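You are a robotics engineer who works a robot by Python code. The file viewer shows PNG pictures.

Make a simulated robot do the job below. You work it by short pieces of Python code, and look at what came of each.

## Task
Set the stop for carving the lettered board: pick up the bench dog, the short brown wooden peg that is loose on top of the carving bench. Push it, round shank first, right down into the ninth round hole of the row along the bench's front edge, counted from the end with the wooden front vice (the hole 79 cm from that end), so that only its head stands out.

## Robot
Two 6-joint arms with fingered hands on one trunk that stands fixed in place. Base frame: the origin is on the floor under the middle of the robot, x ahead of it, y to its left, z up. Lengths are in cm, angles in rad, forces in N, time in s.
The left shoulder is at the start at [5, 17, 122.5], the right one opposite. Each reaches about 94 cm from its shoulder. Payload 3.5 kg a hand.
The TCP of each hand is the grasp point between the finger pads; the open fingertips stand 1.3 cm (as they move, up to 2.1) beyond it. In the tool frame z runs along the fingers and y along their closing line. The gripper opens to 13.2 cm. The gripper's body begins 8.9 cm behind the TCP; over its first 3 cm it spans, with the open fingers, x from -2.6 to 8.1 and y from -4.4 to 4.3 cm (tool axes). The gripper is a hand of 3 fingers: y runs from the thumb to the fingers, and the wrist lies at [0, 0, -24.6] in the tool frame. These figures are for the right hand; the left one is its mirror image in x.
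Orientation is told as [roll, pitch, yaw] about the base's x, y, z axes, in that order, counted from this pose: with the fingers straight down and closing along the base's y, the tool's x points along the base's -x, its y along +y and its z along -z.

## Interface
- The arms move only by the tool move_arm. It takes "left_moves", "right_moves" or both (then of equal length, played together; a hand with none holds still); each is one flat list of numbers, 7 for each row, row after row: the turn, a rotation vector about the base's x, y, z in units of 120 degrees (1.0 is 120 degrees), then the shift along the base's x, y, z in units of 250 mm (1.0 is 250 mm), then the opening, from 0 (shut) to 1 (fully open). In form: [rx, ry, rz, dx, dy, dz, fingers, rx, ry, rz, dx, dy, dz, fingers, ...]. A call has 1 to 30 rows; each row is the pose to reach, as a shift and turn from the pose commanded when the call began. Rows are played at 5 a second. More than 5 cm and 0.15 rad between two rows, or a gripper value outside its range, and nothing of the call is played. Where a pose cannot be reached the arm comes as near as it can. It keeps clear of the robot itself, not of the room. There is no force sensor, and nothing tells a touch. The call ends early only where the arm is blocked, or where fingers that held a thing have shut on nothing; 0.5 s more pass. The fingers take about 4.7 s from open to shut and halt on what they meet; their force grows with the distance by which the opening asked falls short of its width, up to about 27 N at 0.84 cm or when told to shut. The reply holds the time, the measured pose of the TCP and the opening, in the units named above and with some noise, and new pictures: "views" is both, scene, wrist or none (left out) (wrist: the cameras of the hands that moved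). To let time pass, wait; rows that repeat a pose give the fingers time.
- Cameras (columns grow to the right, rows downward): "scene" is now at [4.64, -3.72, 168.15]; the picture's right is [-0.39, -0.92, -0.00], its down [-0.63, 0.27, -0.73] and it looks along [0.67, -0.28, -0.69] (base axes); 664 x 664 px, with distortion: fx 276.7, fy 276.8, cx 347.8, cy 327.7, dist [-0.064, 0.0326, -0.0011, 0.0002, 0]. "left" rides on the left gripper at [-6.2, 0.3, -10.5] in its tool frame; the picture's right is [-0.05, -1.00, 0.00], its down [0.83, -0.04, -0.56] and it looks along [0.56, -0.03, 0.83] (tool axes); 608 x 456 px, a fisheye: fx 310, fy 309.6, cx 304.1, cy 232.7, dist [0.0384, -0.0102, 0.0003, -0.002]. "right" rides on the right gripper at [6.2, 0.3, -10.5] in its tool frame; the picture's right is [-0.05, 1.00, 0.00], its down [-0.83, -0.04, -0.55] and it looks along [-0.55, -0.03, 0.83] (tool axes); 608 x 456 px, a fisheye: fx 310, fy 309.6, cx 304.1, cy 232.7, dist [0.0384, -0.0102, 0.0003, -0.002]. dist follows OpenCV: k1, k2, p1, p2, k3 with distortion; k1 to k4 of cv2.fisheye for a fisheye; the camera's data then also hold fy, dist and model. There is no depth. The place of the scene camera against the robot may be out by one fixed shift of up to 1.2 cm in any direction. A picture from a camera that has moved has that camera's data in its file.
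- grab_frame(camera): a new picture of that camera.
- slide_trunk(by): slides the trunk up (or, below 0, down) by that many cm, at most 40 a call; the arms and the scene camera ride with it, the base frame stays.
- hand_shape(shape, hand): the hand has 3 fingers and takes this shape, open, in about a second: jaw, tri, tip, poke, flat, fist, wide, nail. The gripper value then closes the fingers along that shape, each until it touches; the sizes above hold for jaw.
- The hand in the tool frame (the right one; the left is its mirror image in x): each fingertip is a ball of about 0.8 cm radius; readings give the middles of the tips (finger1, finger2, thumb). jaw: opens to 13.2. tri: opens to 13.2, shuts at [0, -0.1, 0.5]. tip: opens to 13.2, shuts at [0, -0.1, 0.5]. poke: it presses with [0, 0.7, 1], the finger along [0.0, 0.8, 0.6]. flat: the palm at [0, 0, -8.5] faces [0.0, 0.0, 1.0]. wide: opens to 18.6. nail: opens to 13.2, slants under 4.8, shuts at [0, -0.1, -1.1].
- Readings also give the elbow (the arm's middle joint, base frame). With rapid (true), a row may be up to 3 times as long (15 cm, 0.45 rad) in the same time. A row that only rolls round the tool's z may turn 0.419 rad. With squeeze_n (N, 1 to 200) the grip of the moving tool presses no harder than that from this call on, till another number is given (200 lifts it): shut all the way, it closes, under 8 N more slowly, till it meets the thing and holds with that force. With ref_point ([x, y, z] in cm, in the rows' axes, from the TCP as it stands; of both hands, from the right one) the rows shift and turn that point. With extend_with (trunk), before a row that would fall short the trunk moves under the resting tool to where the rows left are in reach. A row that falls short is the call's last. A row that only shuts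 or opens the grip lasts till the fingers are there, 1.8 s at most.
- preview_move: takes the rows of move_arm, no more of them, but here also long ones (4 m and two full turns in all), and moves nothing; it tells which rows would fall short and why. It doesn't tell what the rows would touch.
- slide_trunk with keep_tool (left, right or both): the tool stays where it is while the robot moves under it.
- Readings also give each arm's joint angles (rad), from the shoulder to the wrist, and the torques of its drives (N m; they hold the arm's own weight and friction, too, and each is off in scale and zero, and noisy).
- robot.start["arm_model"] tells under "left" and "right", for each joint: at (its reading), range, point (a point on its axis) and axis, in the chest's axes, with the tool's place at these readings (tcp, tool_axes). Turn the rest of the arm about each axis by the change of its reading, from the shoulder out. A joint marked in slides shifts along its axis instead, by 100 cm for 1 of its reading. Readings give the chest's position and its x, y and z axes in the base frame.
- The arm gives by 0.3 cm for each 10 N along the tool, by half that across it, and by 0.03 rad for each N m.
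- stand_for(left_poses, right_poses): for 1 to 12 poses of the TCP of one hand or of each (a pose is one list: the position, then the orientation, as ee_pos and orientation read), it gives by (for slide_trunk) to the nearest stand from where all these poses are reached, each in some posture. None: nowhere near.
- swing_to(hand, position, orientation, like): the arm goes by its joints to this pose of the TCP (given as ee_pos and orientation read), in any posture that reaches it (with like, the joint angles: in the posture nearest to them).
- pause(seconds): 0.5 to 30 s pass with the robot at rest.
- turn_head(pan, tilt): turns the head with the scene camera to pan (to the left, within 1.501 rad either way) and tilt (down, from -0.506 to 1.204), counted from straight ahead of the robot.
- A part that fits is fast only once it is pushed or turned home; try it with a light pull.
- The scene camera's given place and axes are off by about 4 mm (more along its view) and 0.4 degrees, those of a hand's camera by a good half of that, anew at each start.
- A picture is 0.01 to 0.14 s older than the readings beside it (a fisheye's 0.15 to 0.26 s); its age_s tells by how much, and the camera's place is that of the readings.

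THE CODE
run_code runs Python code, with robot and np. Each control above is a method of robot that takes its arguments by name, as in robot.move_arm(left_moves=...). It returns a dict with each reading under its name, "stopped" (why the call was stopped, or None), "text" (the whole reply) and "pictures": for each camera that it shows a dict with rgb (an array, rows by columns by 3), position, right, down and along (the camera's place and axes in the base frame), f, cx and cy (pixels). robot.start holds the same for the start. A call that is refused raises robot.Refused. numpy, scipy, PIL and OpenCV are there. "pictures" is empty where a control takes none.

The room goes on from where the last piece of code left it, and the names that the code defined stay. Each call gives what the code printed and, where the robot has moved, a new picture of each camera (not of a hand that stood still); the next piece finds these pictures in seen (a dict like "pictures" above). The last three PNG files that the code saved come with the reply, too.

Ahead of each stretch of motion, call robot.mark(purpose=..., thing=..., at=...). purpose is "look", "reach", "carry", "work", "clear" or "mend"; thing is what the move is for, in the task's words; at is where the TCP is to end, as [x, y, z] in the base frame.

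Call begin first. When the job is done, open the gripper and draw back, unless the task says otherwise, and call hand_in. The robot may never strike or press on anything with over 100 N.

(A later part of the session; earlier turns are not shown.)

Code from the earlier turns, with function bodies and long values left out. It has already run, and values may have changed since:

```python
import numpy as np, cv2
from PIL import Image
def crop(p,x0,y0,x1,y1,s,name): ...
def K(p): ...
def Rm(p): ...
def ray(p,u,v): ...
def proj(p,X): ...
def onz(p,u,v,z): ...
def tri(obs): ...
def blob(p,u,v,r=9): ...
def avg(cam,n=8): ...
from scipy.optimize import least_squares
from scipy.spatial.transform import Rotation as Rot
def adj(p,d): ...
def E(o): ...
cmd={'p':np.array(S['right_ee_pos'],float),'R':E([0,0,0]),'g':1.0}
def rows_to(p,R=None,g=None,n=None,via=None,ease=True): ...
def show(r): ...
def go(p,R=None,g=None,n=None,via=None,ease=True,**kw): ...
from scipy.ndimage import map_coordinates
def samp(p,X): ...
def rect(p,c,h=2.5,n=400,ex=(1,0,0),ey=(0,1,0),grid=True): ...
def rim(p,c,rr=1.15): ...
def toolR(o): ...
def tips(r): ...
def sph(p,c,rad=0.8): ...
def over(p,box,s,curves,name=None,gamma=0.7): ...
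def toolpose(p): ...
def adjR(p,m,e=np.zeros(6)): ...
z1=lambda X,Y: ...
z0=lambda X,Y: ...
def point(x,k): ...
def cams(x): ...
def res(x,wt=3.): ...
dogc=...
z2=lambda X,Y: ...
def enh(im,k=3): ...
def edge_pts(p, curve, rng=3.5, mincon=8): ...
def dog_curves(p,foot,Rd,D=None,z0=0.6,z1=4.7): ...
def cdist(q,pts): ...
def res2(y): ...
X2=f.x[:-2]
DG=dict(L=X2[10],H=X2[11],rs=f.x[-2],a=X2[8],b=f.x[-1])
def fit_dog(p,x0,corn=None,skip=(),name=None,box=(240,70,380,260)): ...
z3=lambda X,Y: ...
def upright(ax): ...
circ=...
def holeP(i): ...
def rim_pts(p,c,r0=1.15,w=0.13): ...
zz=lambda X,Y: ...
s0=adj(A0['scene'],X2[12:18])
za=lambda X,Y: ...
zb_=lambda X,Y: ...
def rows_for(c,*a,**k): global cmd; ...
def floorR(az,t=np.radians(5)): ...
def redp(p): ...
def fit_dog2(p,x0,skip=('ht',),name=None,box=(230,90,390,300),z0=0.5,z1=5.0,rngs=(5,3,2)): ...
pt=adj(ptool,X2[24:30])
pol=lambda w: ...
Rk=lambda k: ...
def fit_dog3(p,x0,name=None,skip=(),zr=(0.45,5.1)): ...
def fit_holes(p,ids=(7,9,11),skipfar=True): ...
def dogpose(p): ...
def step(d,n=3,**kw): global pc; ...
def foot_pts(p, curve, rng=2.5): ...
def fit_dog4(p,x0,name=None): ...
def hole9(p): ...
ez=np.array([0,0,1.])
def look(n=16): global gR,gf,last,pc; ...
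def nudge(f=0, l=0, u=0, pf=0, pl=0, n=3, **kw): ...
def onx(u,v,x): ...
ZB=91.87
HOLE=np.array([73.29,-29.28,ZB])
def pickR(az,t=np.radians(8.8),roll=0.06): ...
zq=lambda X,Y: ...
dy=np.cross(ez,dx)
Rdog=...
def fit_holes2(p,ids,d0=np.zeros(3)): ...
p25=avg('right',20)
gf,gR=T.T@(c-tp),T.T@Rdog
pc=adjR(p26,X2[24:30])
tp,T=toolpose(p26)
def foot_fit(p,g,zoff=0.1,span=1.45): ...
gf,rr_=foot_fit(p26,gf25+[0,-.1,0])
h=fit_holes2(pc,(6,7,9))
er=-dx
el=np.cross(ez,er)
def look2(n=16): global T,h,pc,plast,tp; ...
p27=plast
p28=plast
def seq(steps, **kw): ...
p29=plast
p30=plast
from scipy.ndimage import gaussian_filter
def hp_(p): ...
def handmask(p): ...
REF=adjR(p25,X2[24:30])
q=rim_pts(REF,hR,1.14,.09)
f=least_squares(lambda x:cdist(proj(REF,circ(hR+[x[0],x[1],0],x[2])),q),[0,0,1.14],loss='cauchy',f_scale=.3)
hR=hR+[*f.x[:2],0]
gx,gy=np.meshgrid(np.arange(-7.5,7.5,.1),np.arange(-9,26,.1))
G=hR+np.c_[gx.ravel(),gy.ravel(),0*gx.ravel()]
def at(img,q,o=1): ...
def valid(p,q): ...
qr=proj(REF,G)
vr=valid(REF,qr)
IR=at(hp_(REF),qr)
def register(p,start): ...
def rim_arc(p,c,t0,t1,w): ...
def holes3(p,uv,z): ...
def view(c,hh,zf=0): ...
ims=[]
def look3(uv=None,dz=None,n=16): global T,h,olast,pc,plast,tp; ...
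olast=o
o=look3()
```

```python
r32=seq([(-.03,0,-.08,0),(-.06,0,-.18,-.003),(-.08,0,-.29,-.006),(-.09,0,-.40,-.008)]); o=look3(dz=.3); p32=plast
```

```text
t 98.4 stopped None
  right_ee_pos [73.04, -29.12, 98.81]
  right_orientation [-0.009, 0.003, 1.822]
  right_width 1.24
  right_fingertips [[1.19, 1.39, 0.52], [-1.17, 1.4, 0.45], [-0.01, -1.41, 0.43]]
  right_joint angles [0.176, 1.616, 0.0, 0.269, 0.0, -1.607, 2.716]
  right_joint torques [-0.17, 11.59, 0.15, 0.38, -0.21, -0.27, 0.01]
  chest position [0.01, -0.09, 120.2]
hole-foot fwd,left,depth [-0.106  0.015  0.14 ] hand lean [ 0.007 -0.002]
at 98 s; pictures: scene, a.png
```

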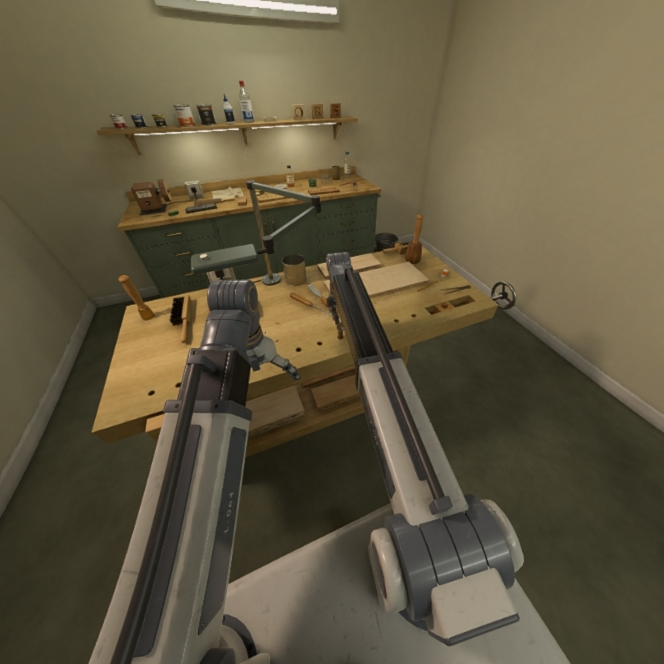

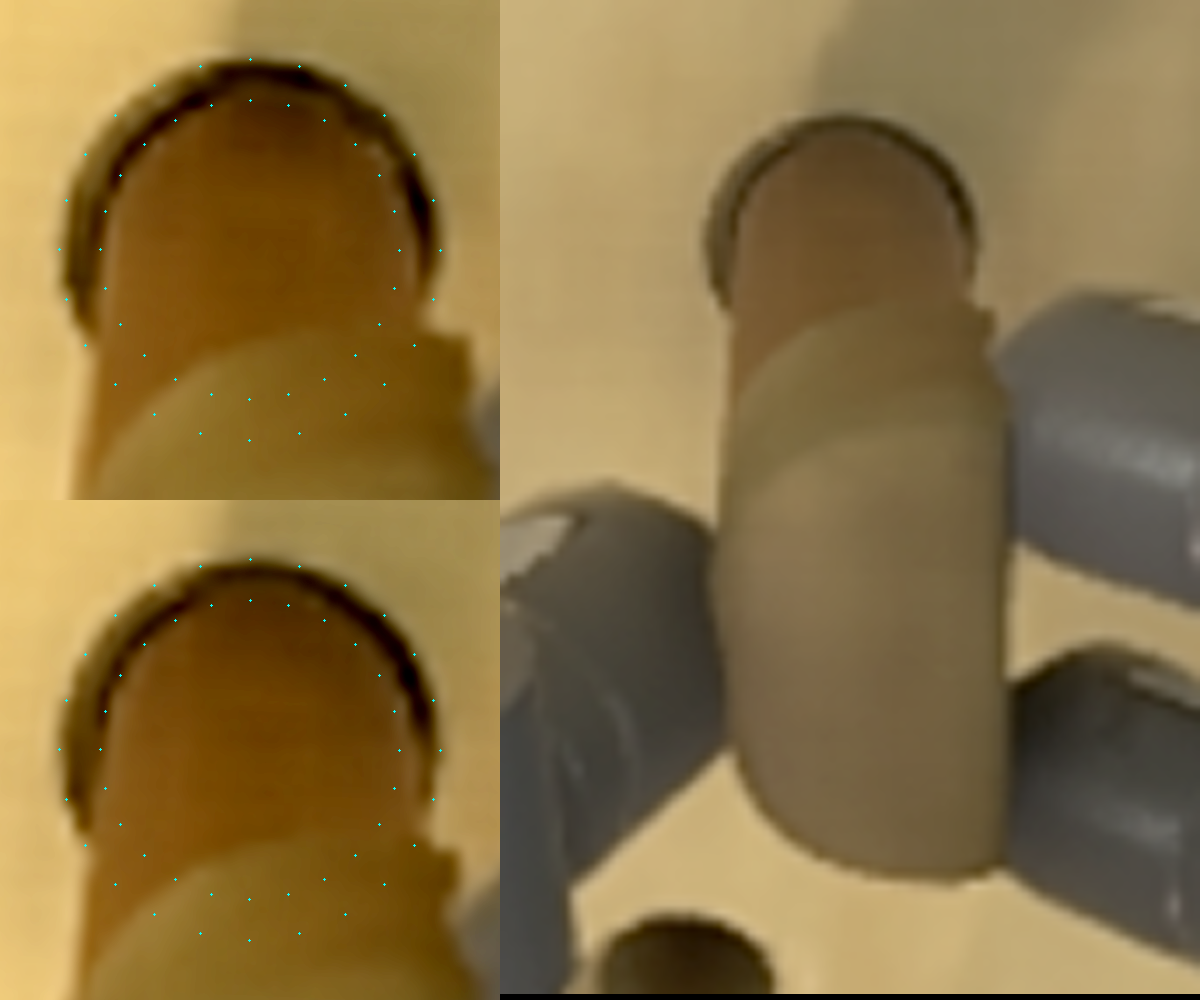

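```python
r33=seq([(-.03,-.01,.15,0),(-.06,-.02,.3,0),(-.06,-.02,.42,0)]); o=look3(dz=.05); p33=plast
```

```text
t 99.2 stopped None
  right_ee_pos [72.97, -29.08, 98.77]
  right_orientation [-0.007, 0.003, 1.821]
  right_width 1.22
  right_fingertips [[1.19, 1.39, 0.52], [-1.17, 1.4, 0.45], [-0.01, -1.41, 0.43]]
  right_joint angles [0.176, 1.618, 0.0, 0.269, 0.0, -1.611, 2.716]
  right_joint torques [-0.49, 16.87, 0.03, 0.87, 0.01, 0.03, 0.04]
  chest position [0.06, -0.13, 120.18]
hole-foot fwd,left,depth [-0.017 -0.003  0.178] hand lean [ 0.005 -0.002]
at 99 s; pictures: scene, a.png
```

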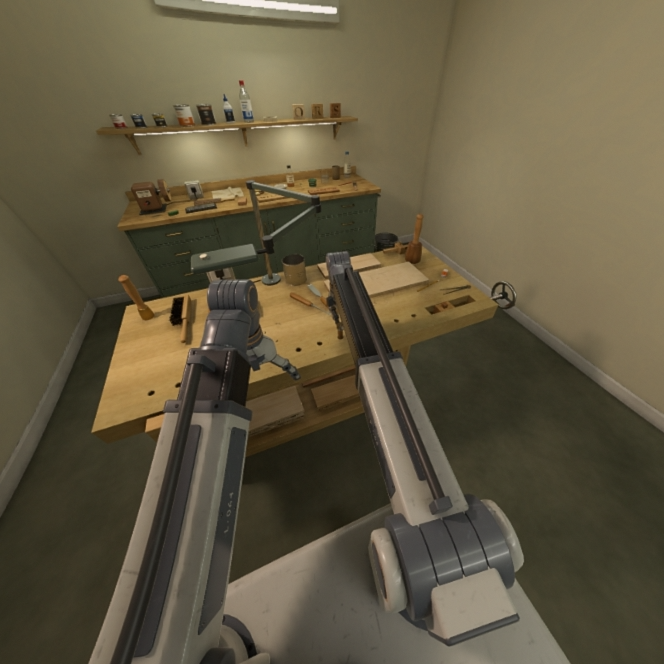

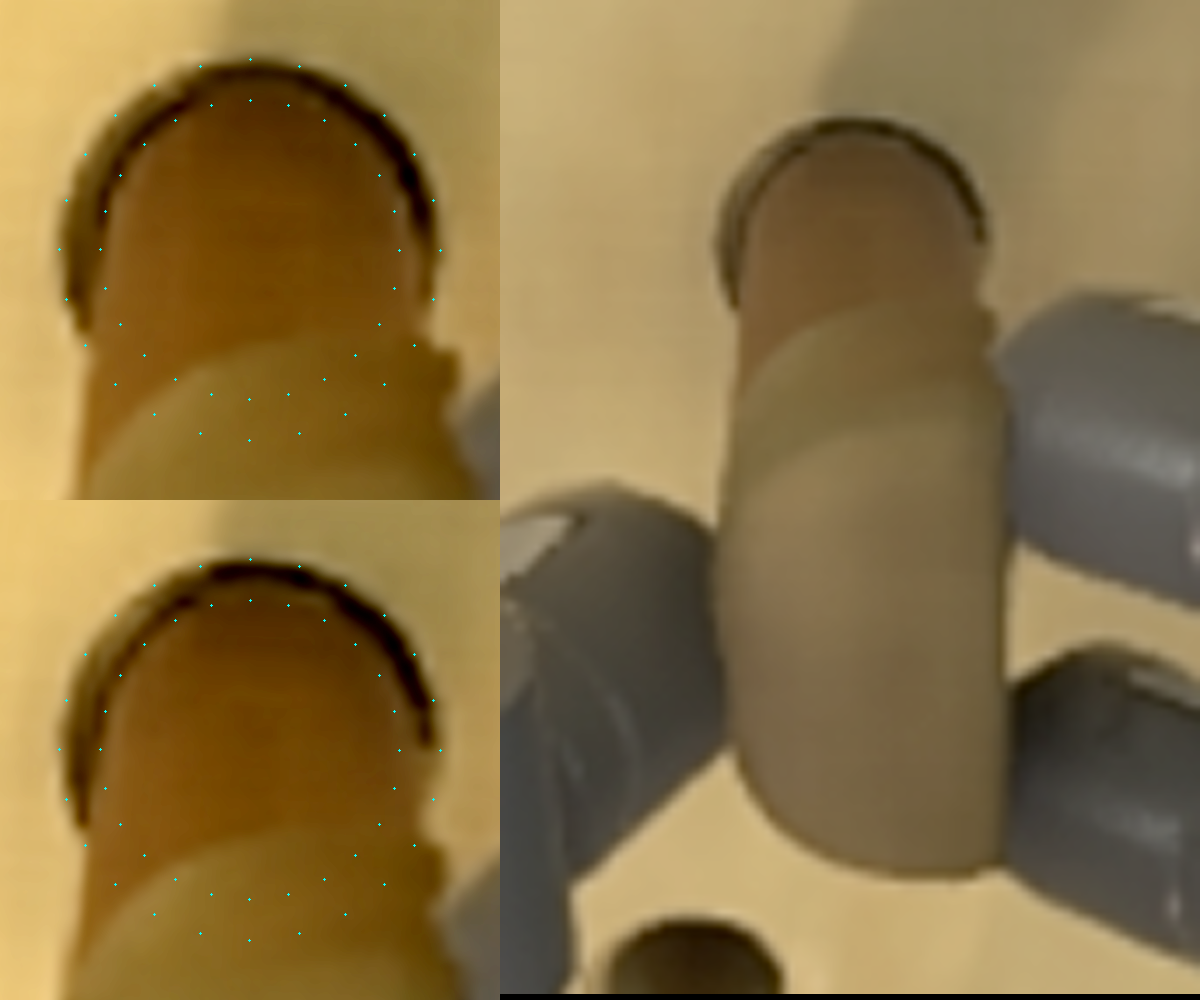

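```python
def seq2(steps,**kw):
    # steps: (forward, left, up) of the grip point and a lean change of the hand about it
    rows=[]
    for f_,l_,u_,pf in steps:
        d=f_*er+l_*el+u_*ez; rows+=(pf*el/np.radians(120)).tolist()+(d/25).tolist()+[0.0]
    pv=robot.preview_move(right_moves=rows)['text']
    if 'every row is in reach' not in pv: print(pv); return None
    r=robot.move_arm(right_moves=rows,**kw); cmd.update(p=cmd['p']+d,R=Rot.from_rotvec(pf*el)*cmd['R']); show(r); return r
r34=seq2([(0,0,-.12,0),(-.1,-.02,-.18,0),(-.25,-.05,-.19,0),(-.4,-.08,-.2,0),(-.5,-.1,-.21,0)]); o=look3(dz=.15); p34=plast
```

```text
t 100.5 stopped None
  right_ee_pos [73.41, -28.95, 98.84]
  right_orientation [-0.007, 0.003, 1.821]
  right_width 1.09
  right_fingertips [[1.16, 1.37, 0.64], [-1.17, 1.4, 0.45], [-0.05, -1.45, 0.33]]
  right_joint angles [0.171, 1.616, 0.0, 0.272, -0.002, -1.609, 2.719]
  right_joint torques [-1.46, 17.44, 0.21, 2.17, 0.18, 0.12, 0.02]
  chest position [0.06, -0.13, 120.19]
hole-foot fwd,left,depth [0.261 0.089 0.303] hand lean [ 0.006 -0.001]
at 101 s; pictures: scene, right, a.png
```

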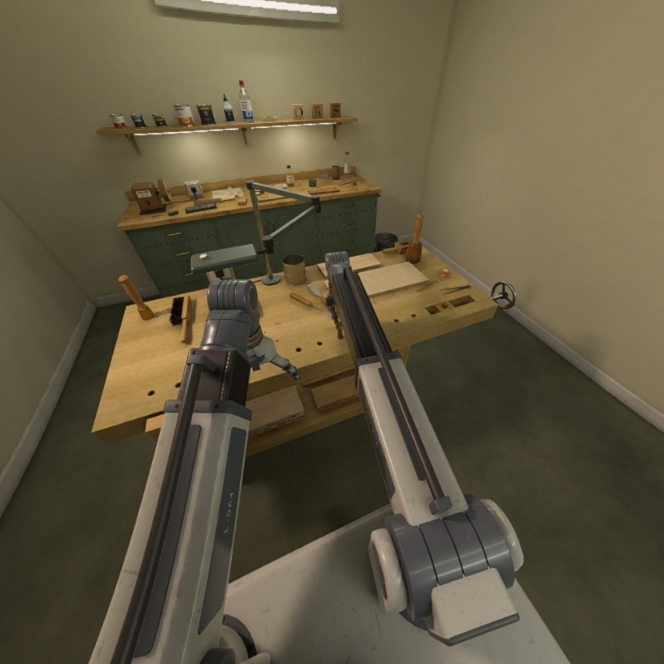

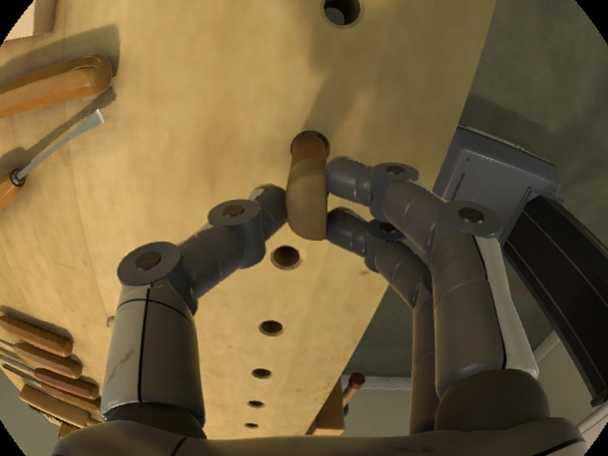

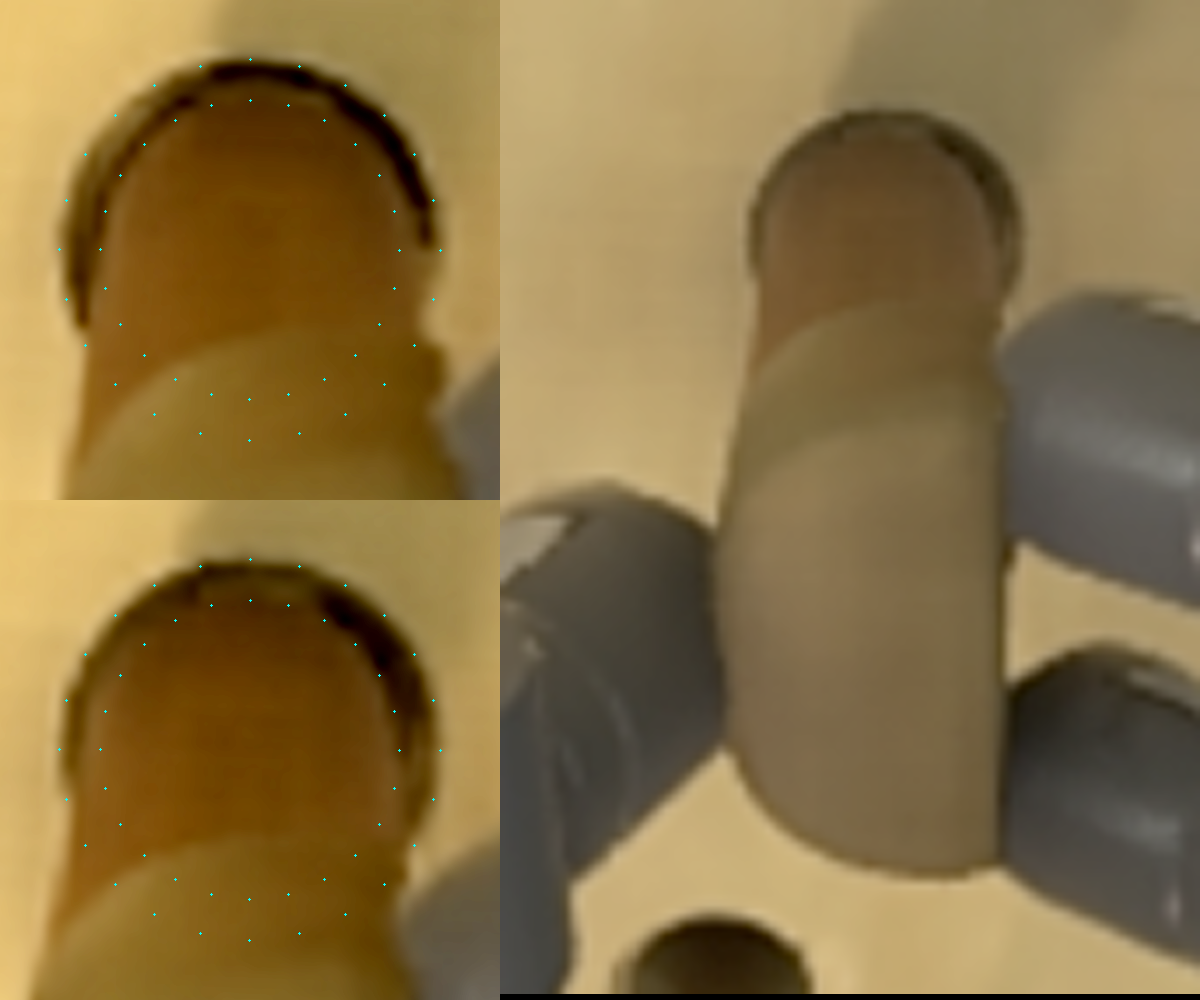

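```python
r35=seq2([(0.03,0.01,-.14,0),(.1,.03,-.28,0),(.18,.06,-.42,0),(.24,.08,-.55,0)]); o=look3(dz=.65); p35=plast
```

```text
t 101.6 stopped None
  right_ee_pos [73.28, -29.19, 98.09]
  right_orientation [-0.007, 0.003, 1.821]
  right_width 1.12
  right_fingertips [[1.16, 1.37, 0.64], [-1.17, 1.4, 0.45], [-0.05, -1.45, 0.33]]
  right_joint angles [0.175, 1.609, 0.0, 0.272, -0.002, -1.6, 2.717]
  right_joint torques [-0.43, 16.96, 0.06, 1.48, 0.22, 0.18, -0.08]
  chest position [0.06, -0.13, 120.19]
hole-foot fwd,left,depth [0.282 0.026 0.708] hand lean [ 0.006 -0.001]
at 102 s; pictures: scene, right, a.png
```

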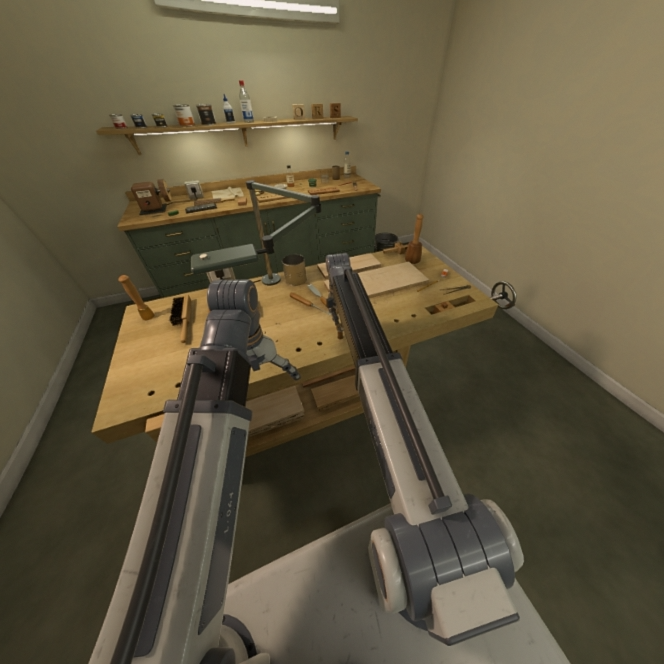

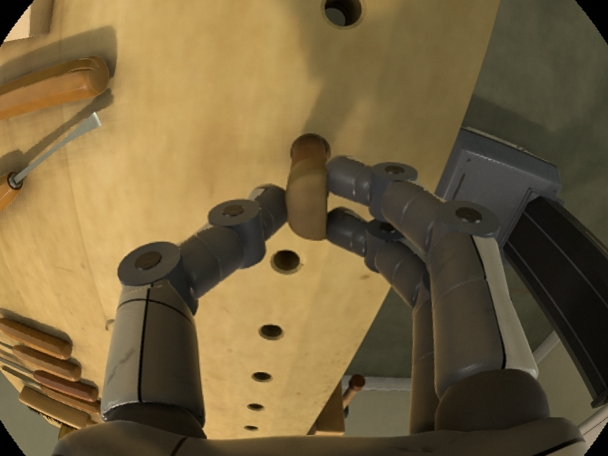

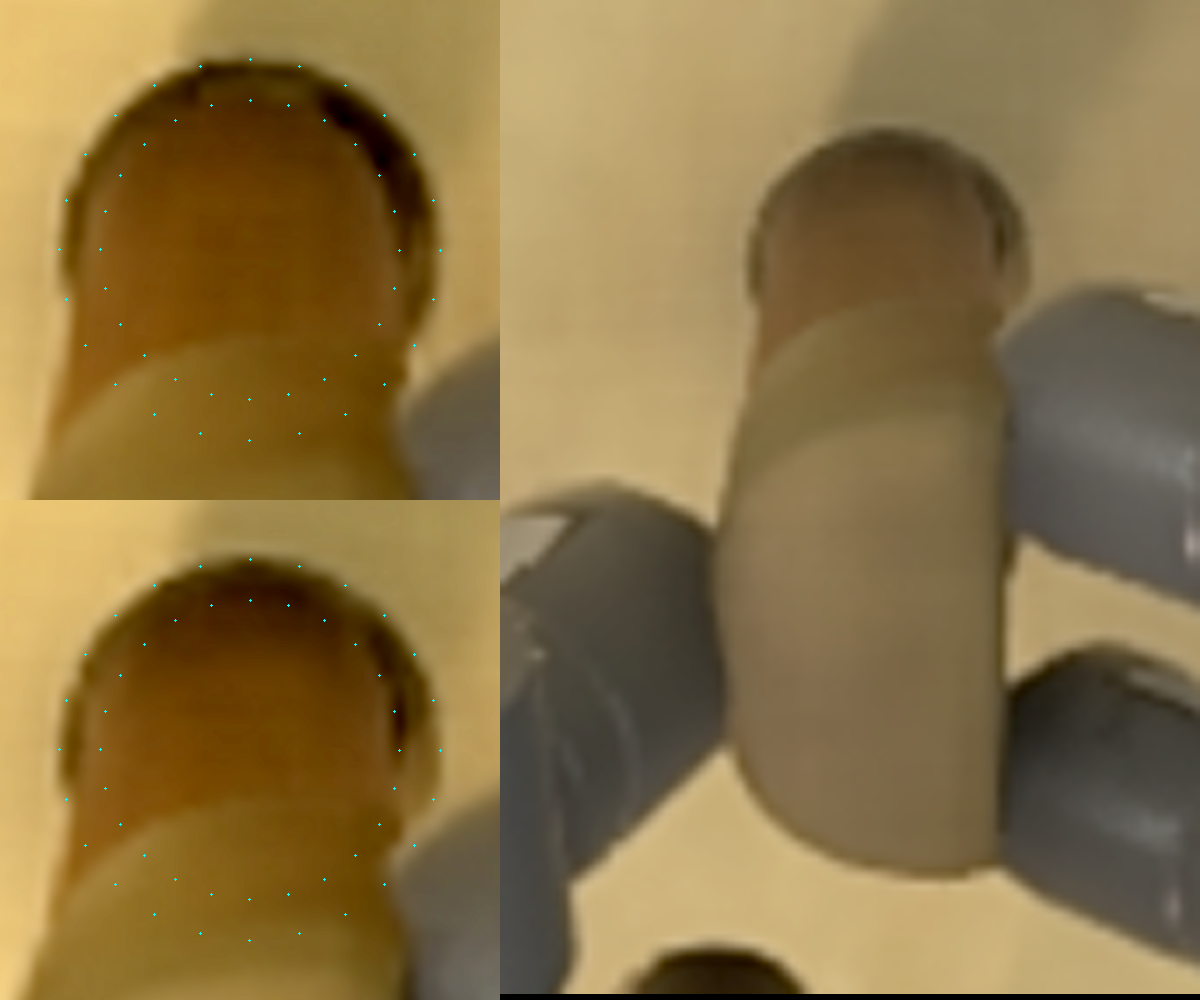

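```python
r36=seq2([(.08,.01,-.15,0),(.15,.02,-.4,0),(.2,.02,-.75,0),(.21,.02,-1.15,0),(.21,.02,-1.55,0),(.21,.02,-1.9,0)]); o=look3(dz=2.55); p36=plast
```

```text
t 103.1 stopped None
  right_ee_pos [73.19, -29.1, 96.22]
  right_orientation [-0.006, 0.005, 1.819]
  right_width 1.09
  right_fingertips [[1.24, 1.37, 0.51], [-1.17, 1.4, 0.45], [-0.05, -1.45, 0.33]]
  right_joint angles [0.175, 1.581, 0.0, 0.269, 0.0, -1.573, 2.716]
  right_joint torques [-0.45, 17.03, 0.05, -0.44, 0.03, -0.1, -0.03]
  chest position [0.07, -0.13, 120.19]
hole-foot fwd,left,depth [0.012 0.025 2.461] hand lean [ 0.005 -0.002]
at 103 s; pictures: scene, right, a.png
```

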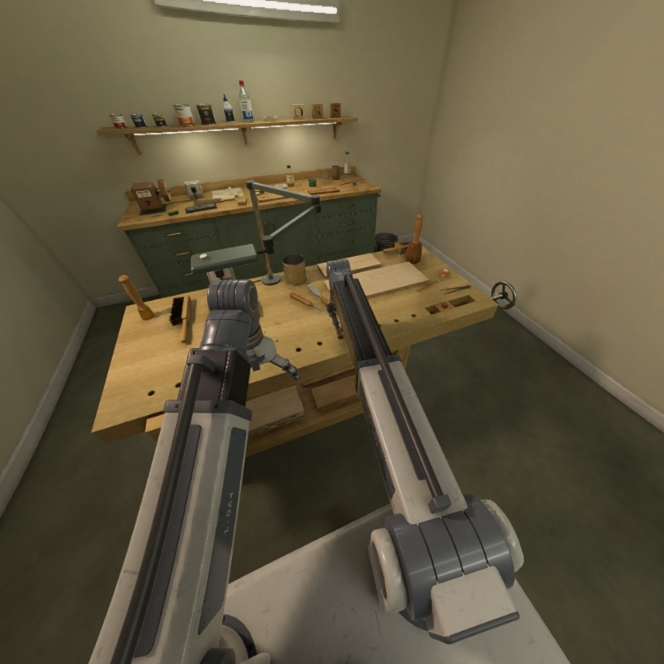

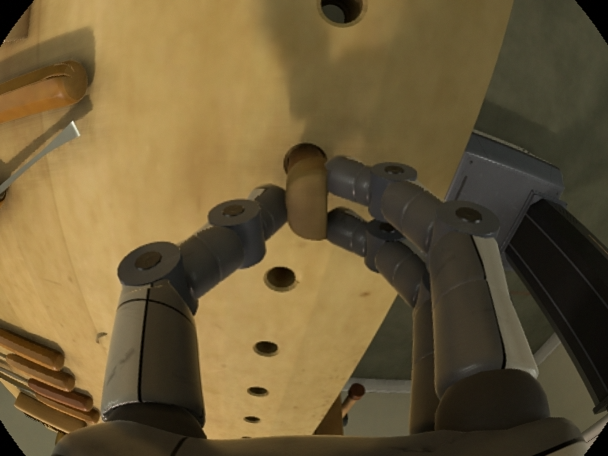

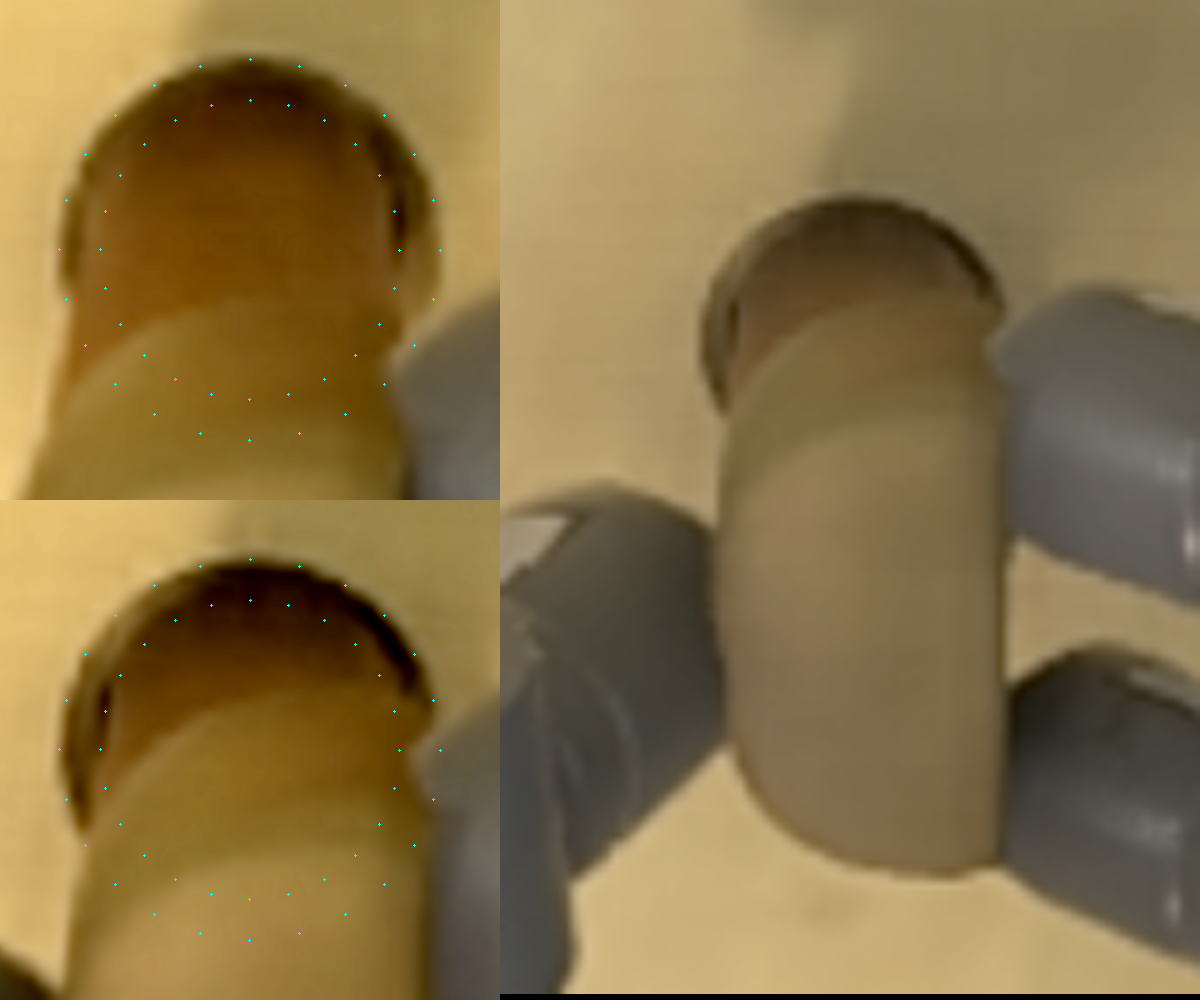

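```python
r37=seq2([(-.02,.01,-.3,0),(-.04,.02,-.8,0),(-.05,.02,-1.4,0),(-.05,.02,-2.0,0),(-.05,.02,-2.5,0),(-.05,.02,-2.85,0),(-.05,.02,-3.05,0),(-.05,.02,-3.17,0)]); o=look3(dz=5.45); p37=plast
over(pc,(210,110,410,330),5,[],'b.png');
```

```text
t 104.9 stopped None
  right_ee_pos [73.12, -29.18, 93.43]
  right_orientation [-0.006, 0.006, 1.819]
  right_width 1.14
  right_fingertips [[1.24, 1.37, 0.51], [-1.17, 1.4, 0.45], [-0.05, -1.45, 0.33]]
  right_joint angles [0.176, 1.539, 0.0, 0.271, -0.002, -1.531, 2.716]
  right_joint torques [-0.68, 11.56, 0.16, -0.31, 0.02, 0.15, 0.0]
  chest position [0.01, -0.1, 120.2]
hole-foot fwd,left,depth [0.104 0.11  5.661] hand lean [ 0.007 -0.002]
at 105 s; pictures: scene, right, a.png, b.png
```

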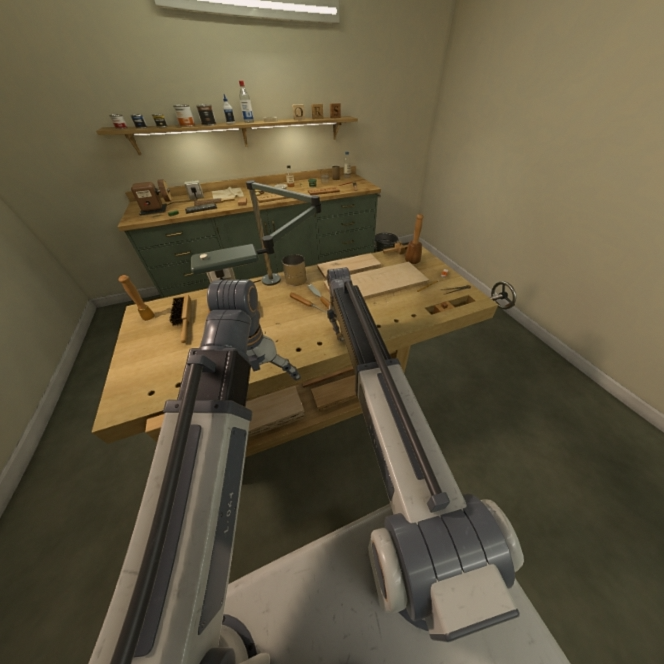

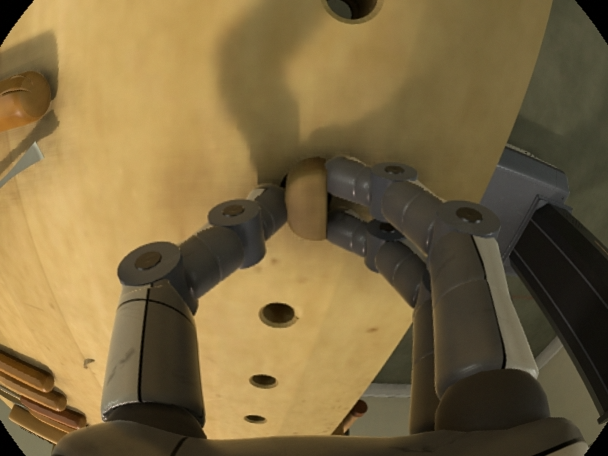

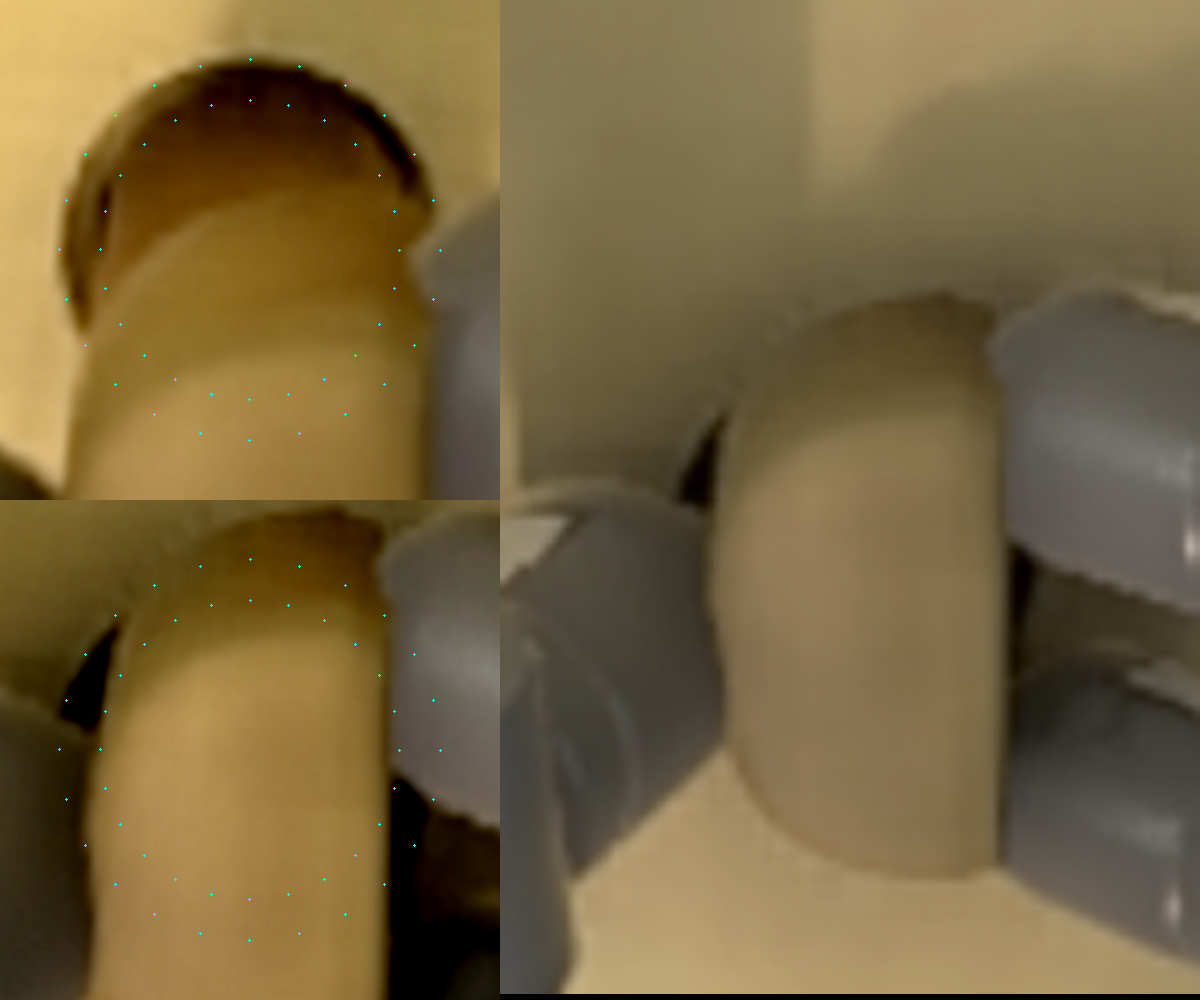

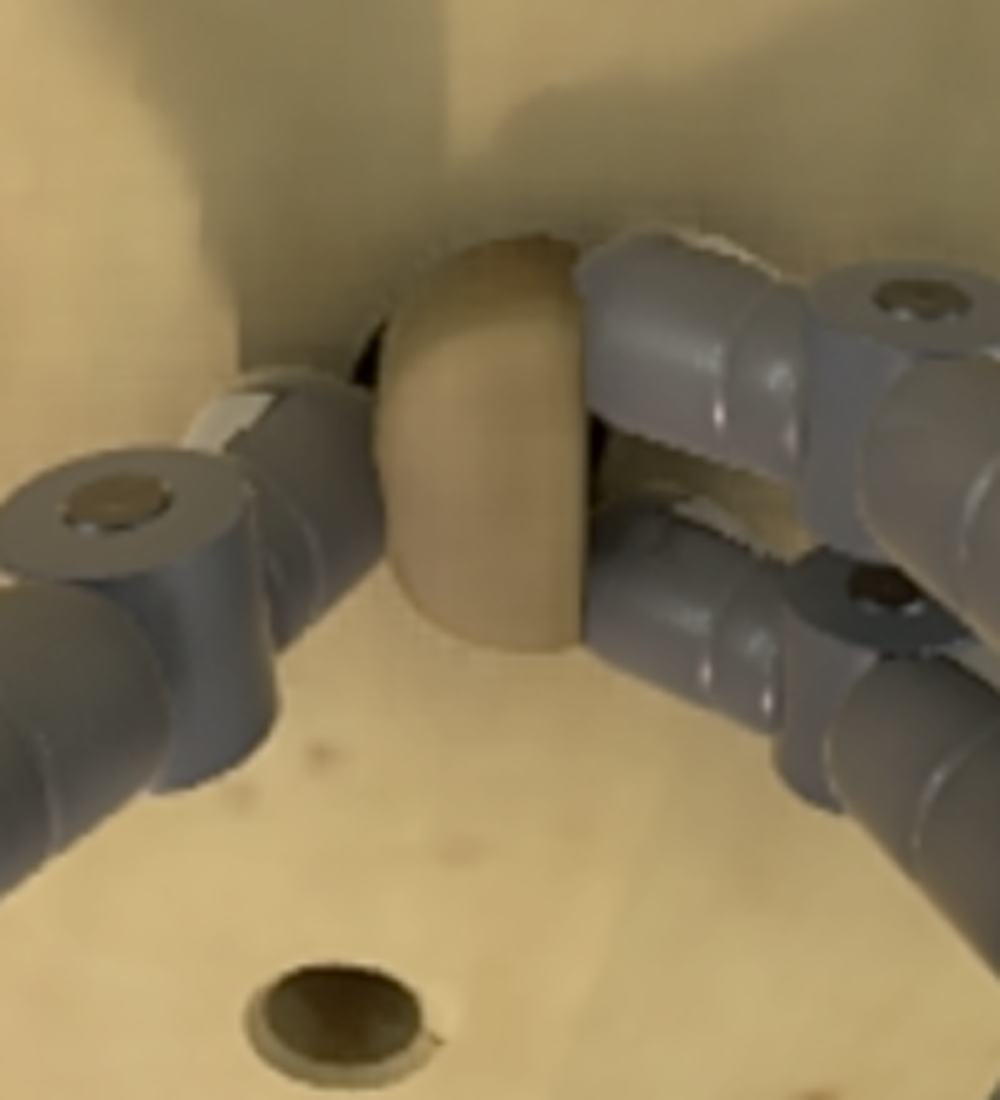

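```python
def holes4(p,h0,ids):
    hh=np.array(h0,float)
    for w in (.15,.09,.07):
        P={i:rim_arc(p,holeP(i)+hh-HOLE,-3.1,3.1,w) for i in ids}
        hh=least_squares(lambda x:np.concatenate([cdist(proj(p,circ(holeP(i)+x-HOLE,1.144)),q) for i,q in P.items() if len(q)]),hh,loss='cauchy',f_scale=.5).x
    return hh
hh=holes4(pc,h,(6,7,8,10)); o=hh-(tp+T@gf); print(o@er,o@el,'depth',o[2],'shank length',DG['L'])
Image.fromarray(np.hstack([rect(pc,holeP(i)+hh-HOLE,2,300) for i in (7,8,9,10)])).save('a.png')
```

```text
0.09715497063264547 0.10423599933405649 depth 5.656873628202561 shank length 5.448317871421861
at 105 s; pictures: a.png
```

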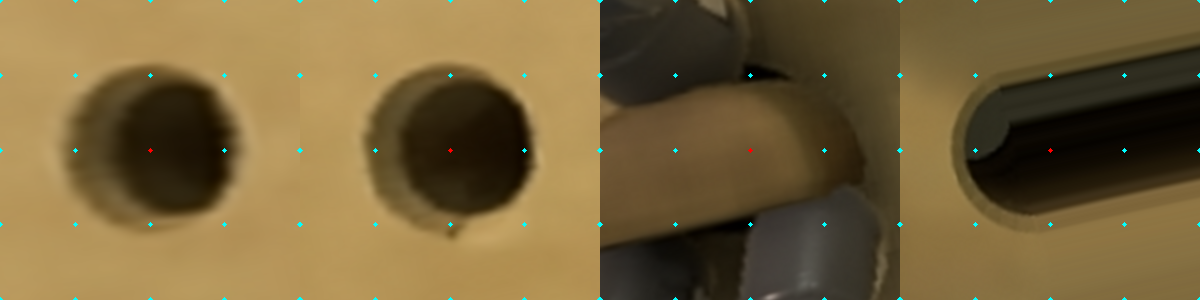

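```python
end=np.array([70.5,-40,104.]); robot.mark(purpose='clear',thing='bench dog',at=end.tolist())
rows=[0,0,0,0,0,.15/25,1.9/13.2, 0,0,0,0,0,.28/25,2.5/13.2, 0,0,0,0,0,.38/25,3.1/13.2, 0,0,0,0,0,.46/25,3.7/13.2, 0,0,0,0,0,.6/25,4.3/13.2]
B=[np.array([0,0,.6]),np.array([0,0,7.]),end-cmd['p']]; n=10
for i in range(1,n+1):
    t=i/n; s=t*t*(3-2*t); d=(1-s)**2*B[0]+2*s*(1-s)*B[1]+s*s*B[2]; rows+=[0,0,0]+(d/25).tolist()+[(4.3+5.2*t)/13.2]
r=robot.move_arm(right_moves=rows); cmd.update(p=end,g=9.5/13.2); show(r)
F={c:avg(c,14) for c in ('right','scene')}; pc=adjR(F['right'],X2[24:30]); hh=holes4(pc,HOLE,(7,8,10,11)); print(hh)
u,v=proj(pc,hh+[0,0,.7])[0].astype(int)
Image.fromarray(np.hstack([over(pc,(u-35,v-35,u+35,v+35),9,c_) for c_ in ([],dogc(hh-[0,0,DG['L']],Rdog,DG['L'],DG['H'],DG['rs'],DG['a'],DG['b'])[2:])])).save('a.png')
s1=adj(F['scene'],X2[12:18])
Image.fromarray(np.vstack([rect(p,[97,-25,ZB],85,1190,grid=False)[340:850] for p in (s0,s1)])).save('b.png')
```

```text
t 108.7 stopped None
  right_ee_pos [70.54, -39.97, 104.05]
  right_orientation [-0.006, 0.005, 1.819]
  right_width 9.2
  right_fingertips [[1.15, 5.58, 0.49], [-1.21, 5.48, 0.49], [-0.01, -5.65, 0.36]]
  right_joint angles [0.339, 1.693, 0.0, 0.276, 0.002, -1.684, 2.553]
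  right_joint torques [-0.74, 16.9, 0.05, 2.79, -0.14, 0.0, 0.0]
  chest position [0.06, -0.14, 120.19]
[ 73.363 -29.243  91.83 ]
at 109 s; pictures: scene, right, a.png, b.png
```

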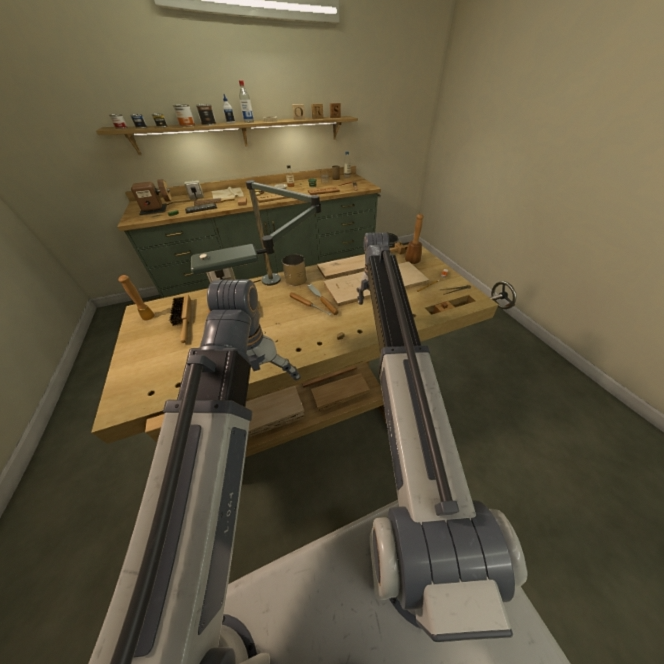

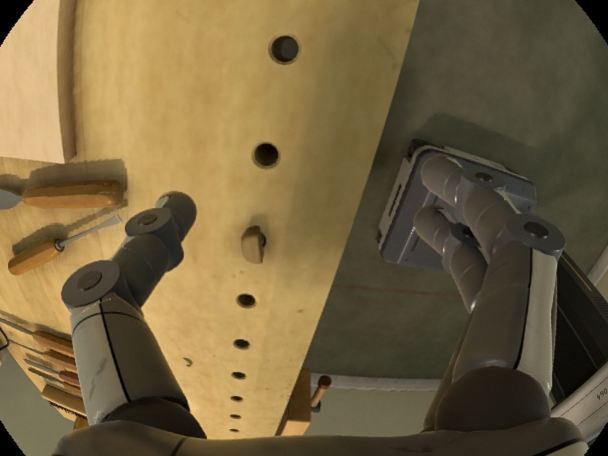

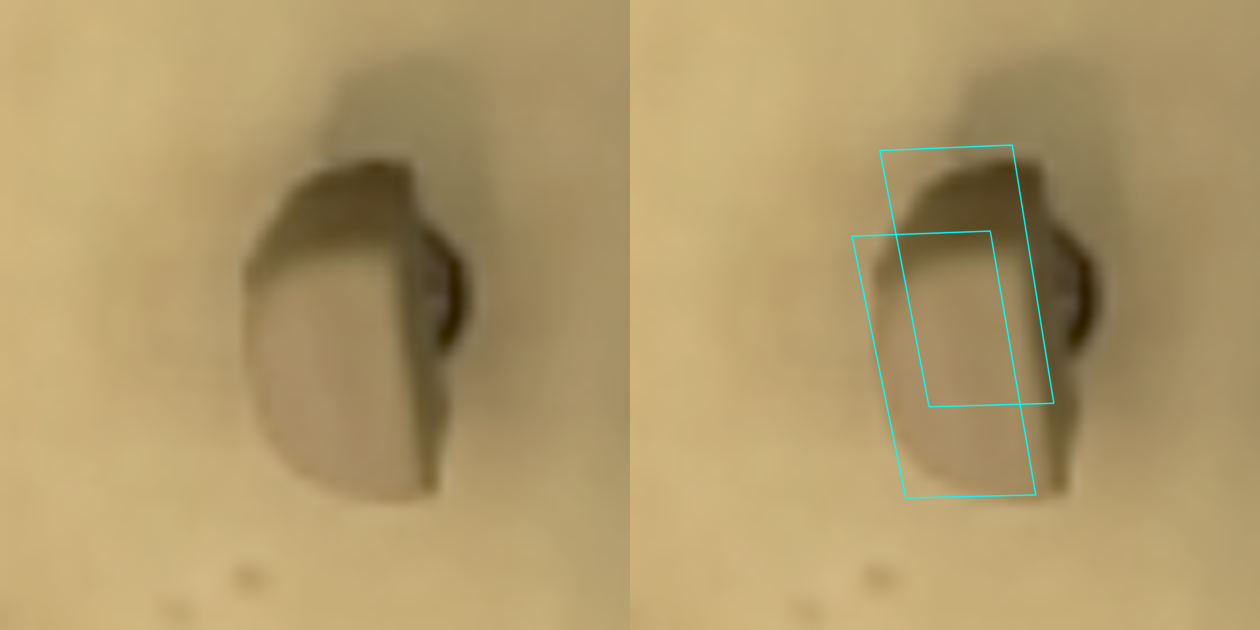

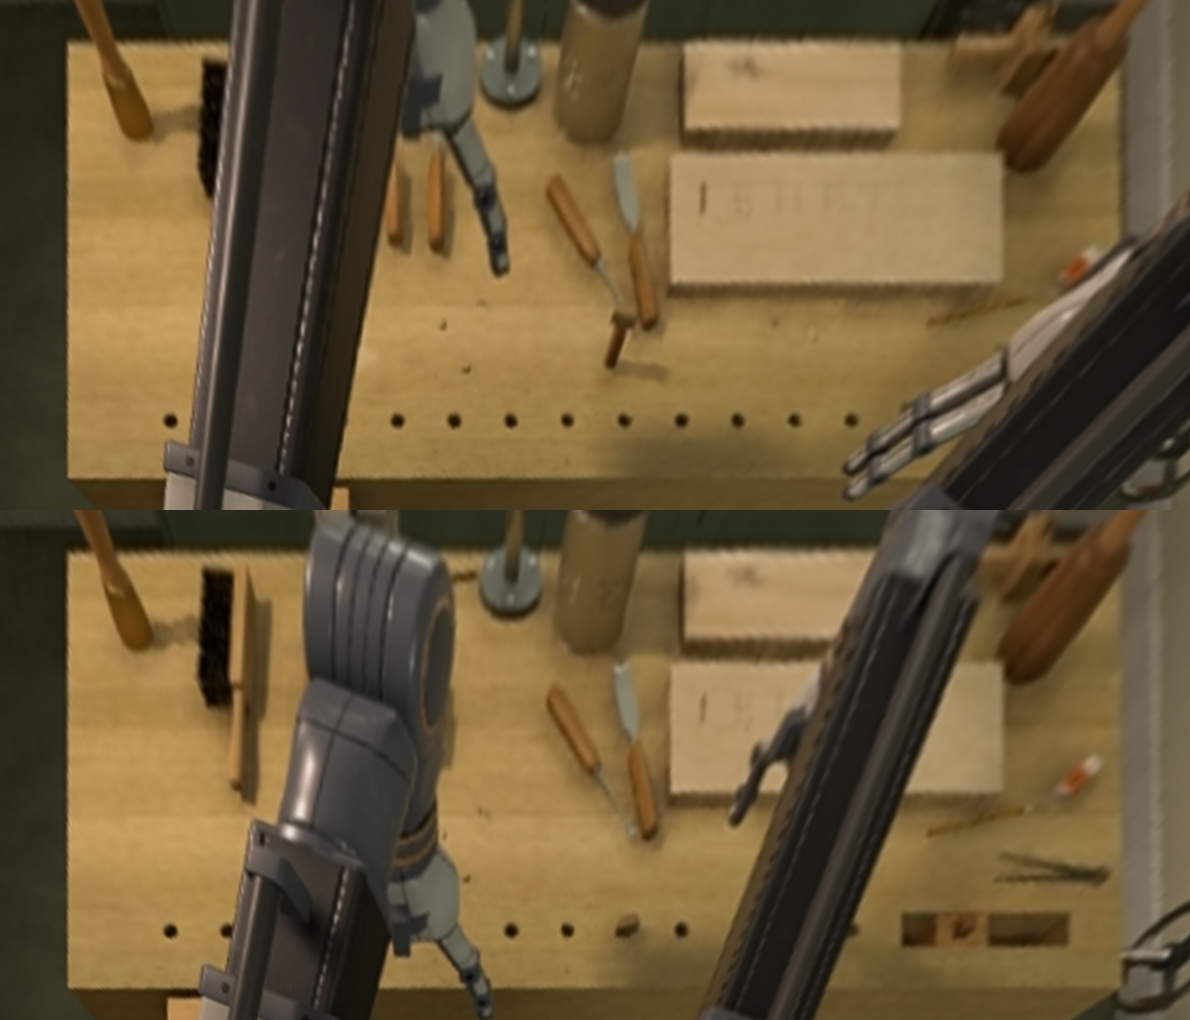

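```python
pts={11:(284.5,50),10:(266,155.5),8:(246,301),7:(241.5,344),6:(239,376)}
h0=least_squares(lambda x:np.concatenate([proj(pc,holeP(i)+x-HOLE)[0]-q for i,q in pts.items()]),HOLE).x
hh=holes4(pc,h0,(6,7,8,10,11)); print(h0,hh)
zq=lambda X,Y:(u-35+(X+.5)/9-.5,v-35+(Y+.5)/9-.5)
for nm,q,y_ in (('head base, near end',zq(380,159),-1.57),('head top, far end',zq(400,502),1.5)):
    o_,d_=ray(pc,*q); s=(y_-(o_-hh)@dy)/(d_@dy); print(nm,'height above bench',round((o_+s*d_-hh)[2],2))
over(pc,(u-35,v-35,u+35,v+35),10,dogc(hh-[0,0,DG['L']],Rdog,DG['L'],DG['H'],DG['rs'],DG['a'],DG['b'])[2:]+[circ(hh,1.144)],'a.png');
```

```text
[ 73.119 -29.081  91.813] [ 73.141 -29.161  91.87 ]
head base, near end height above bench 0.01
head top, far end height above bench 1.48
at 109 s; pictures: a.png
```

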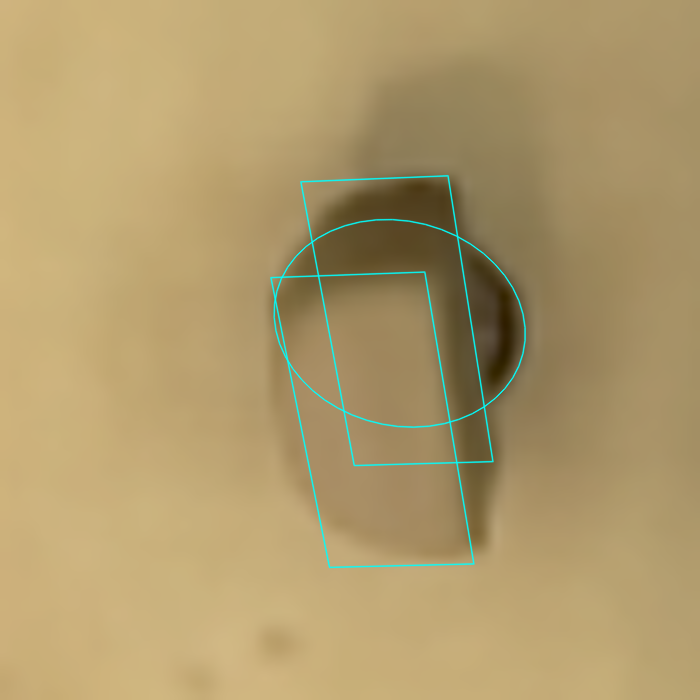

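Request:
hand_in()

```text
Handed in.
```

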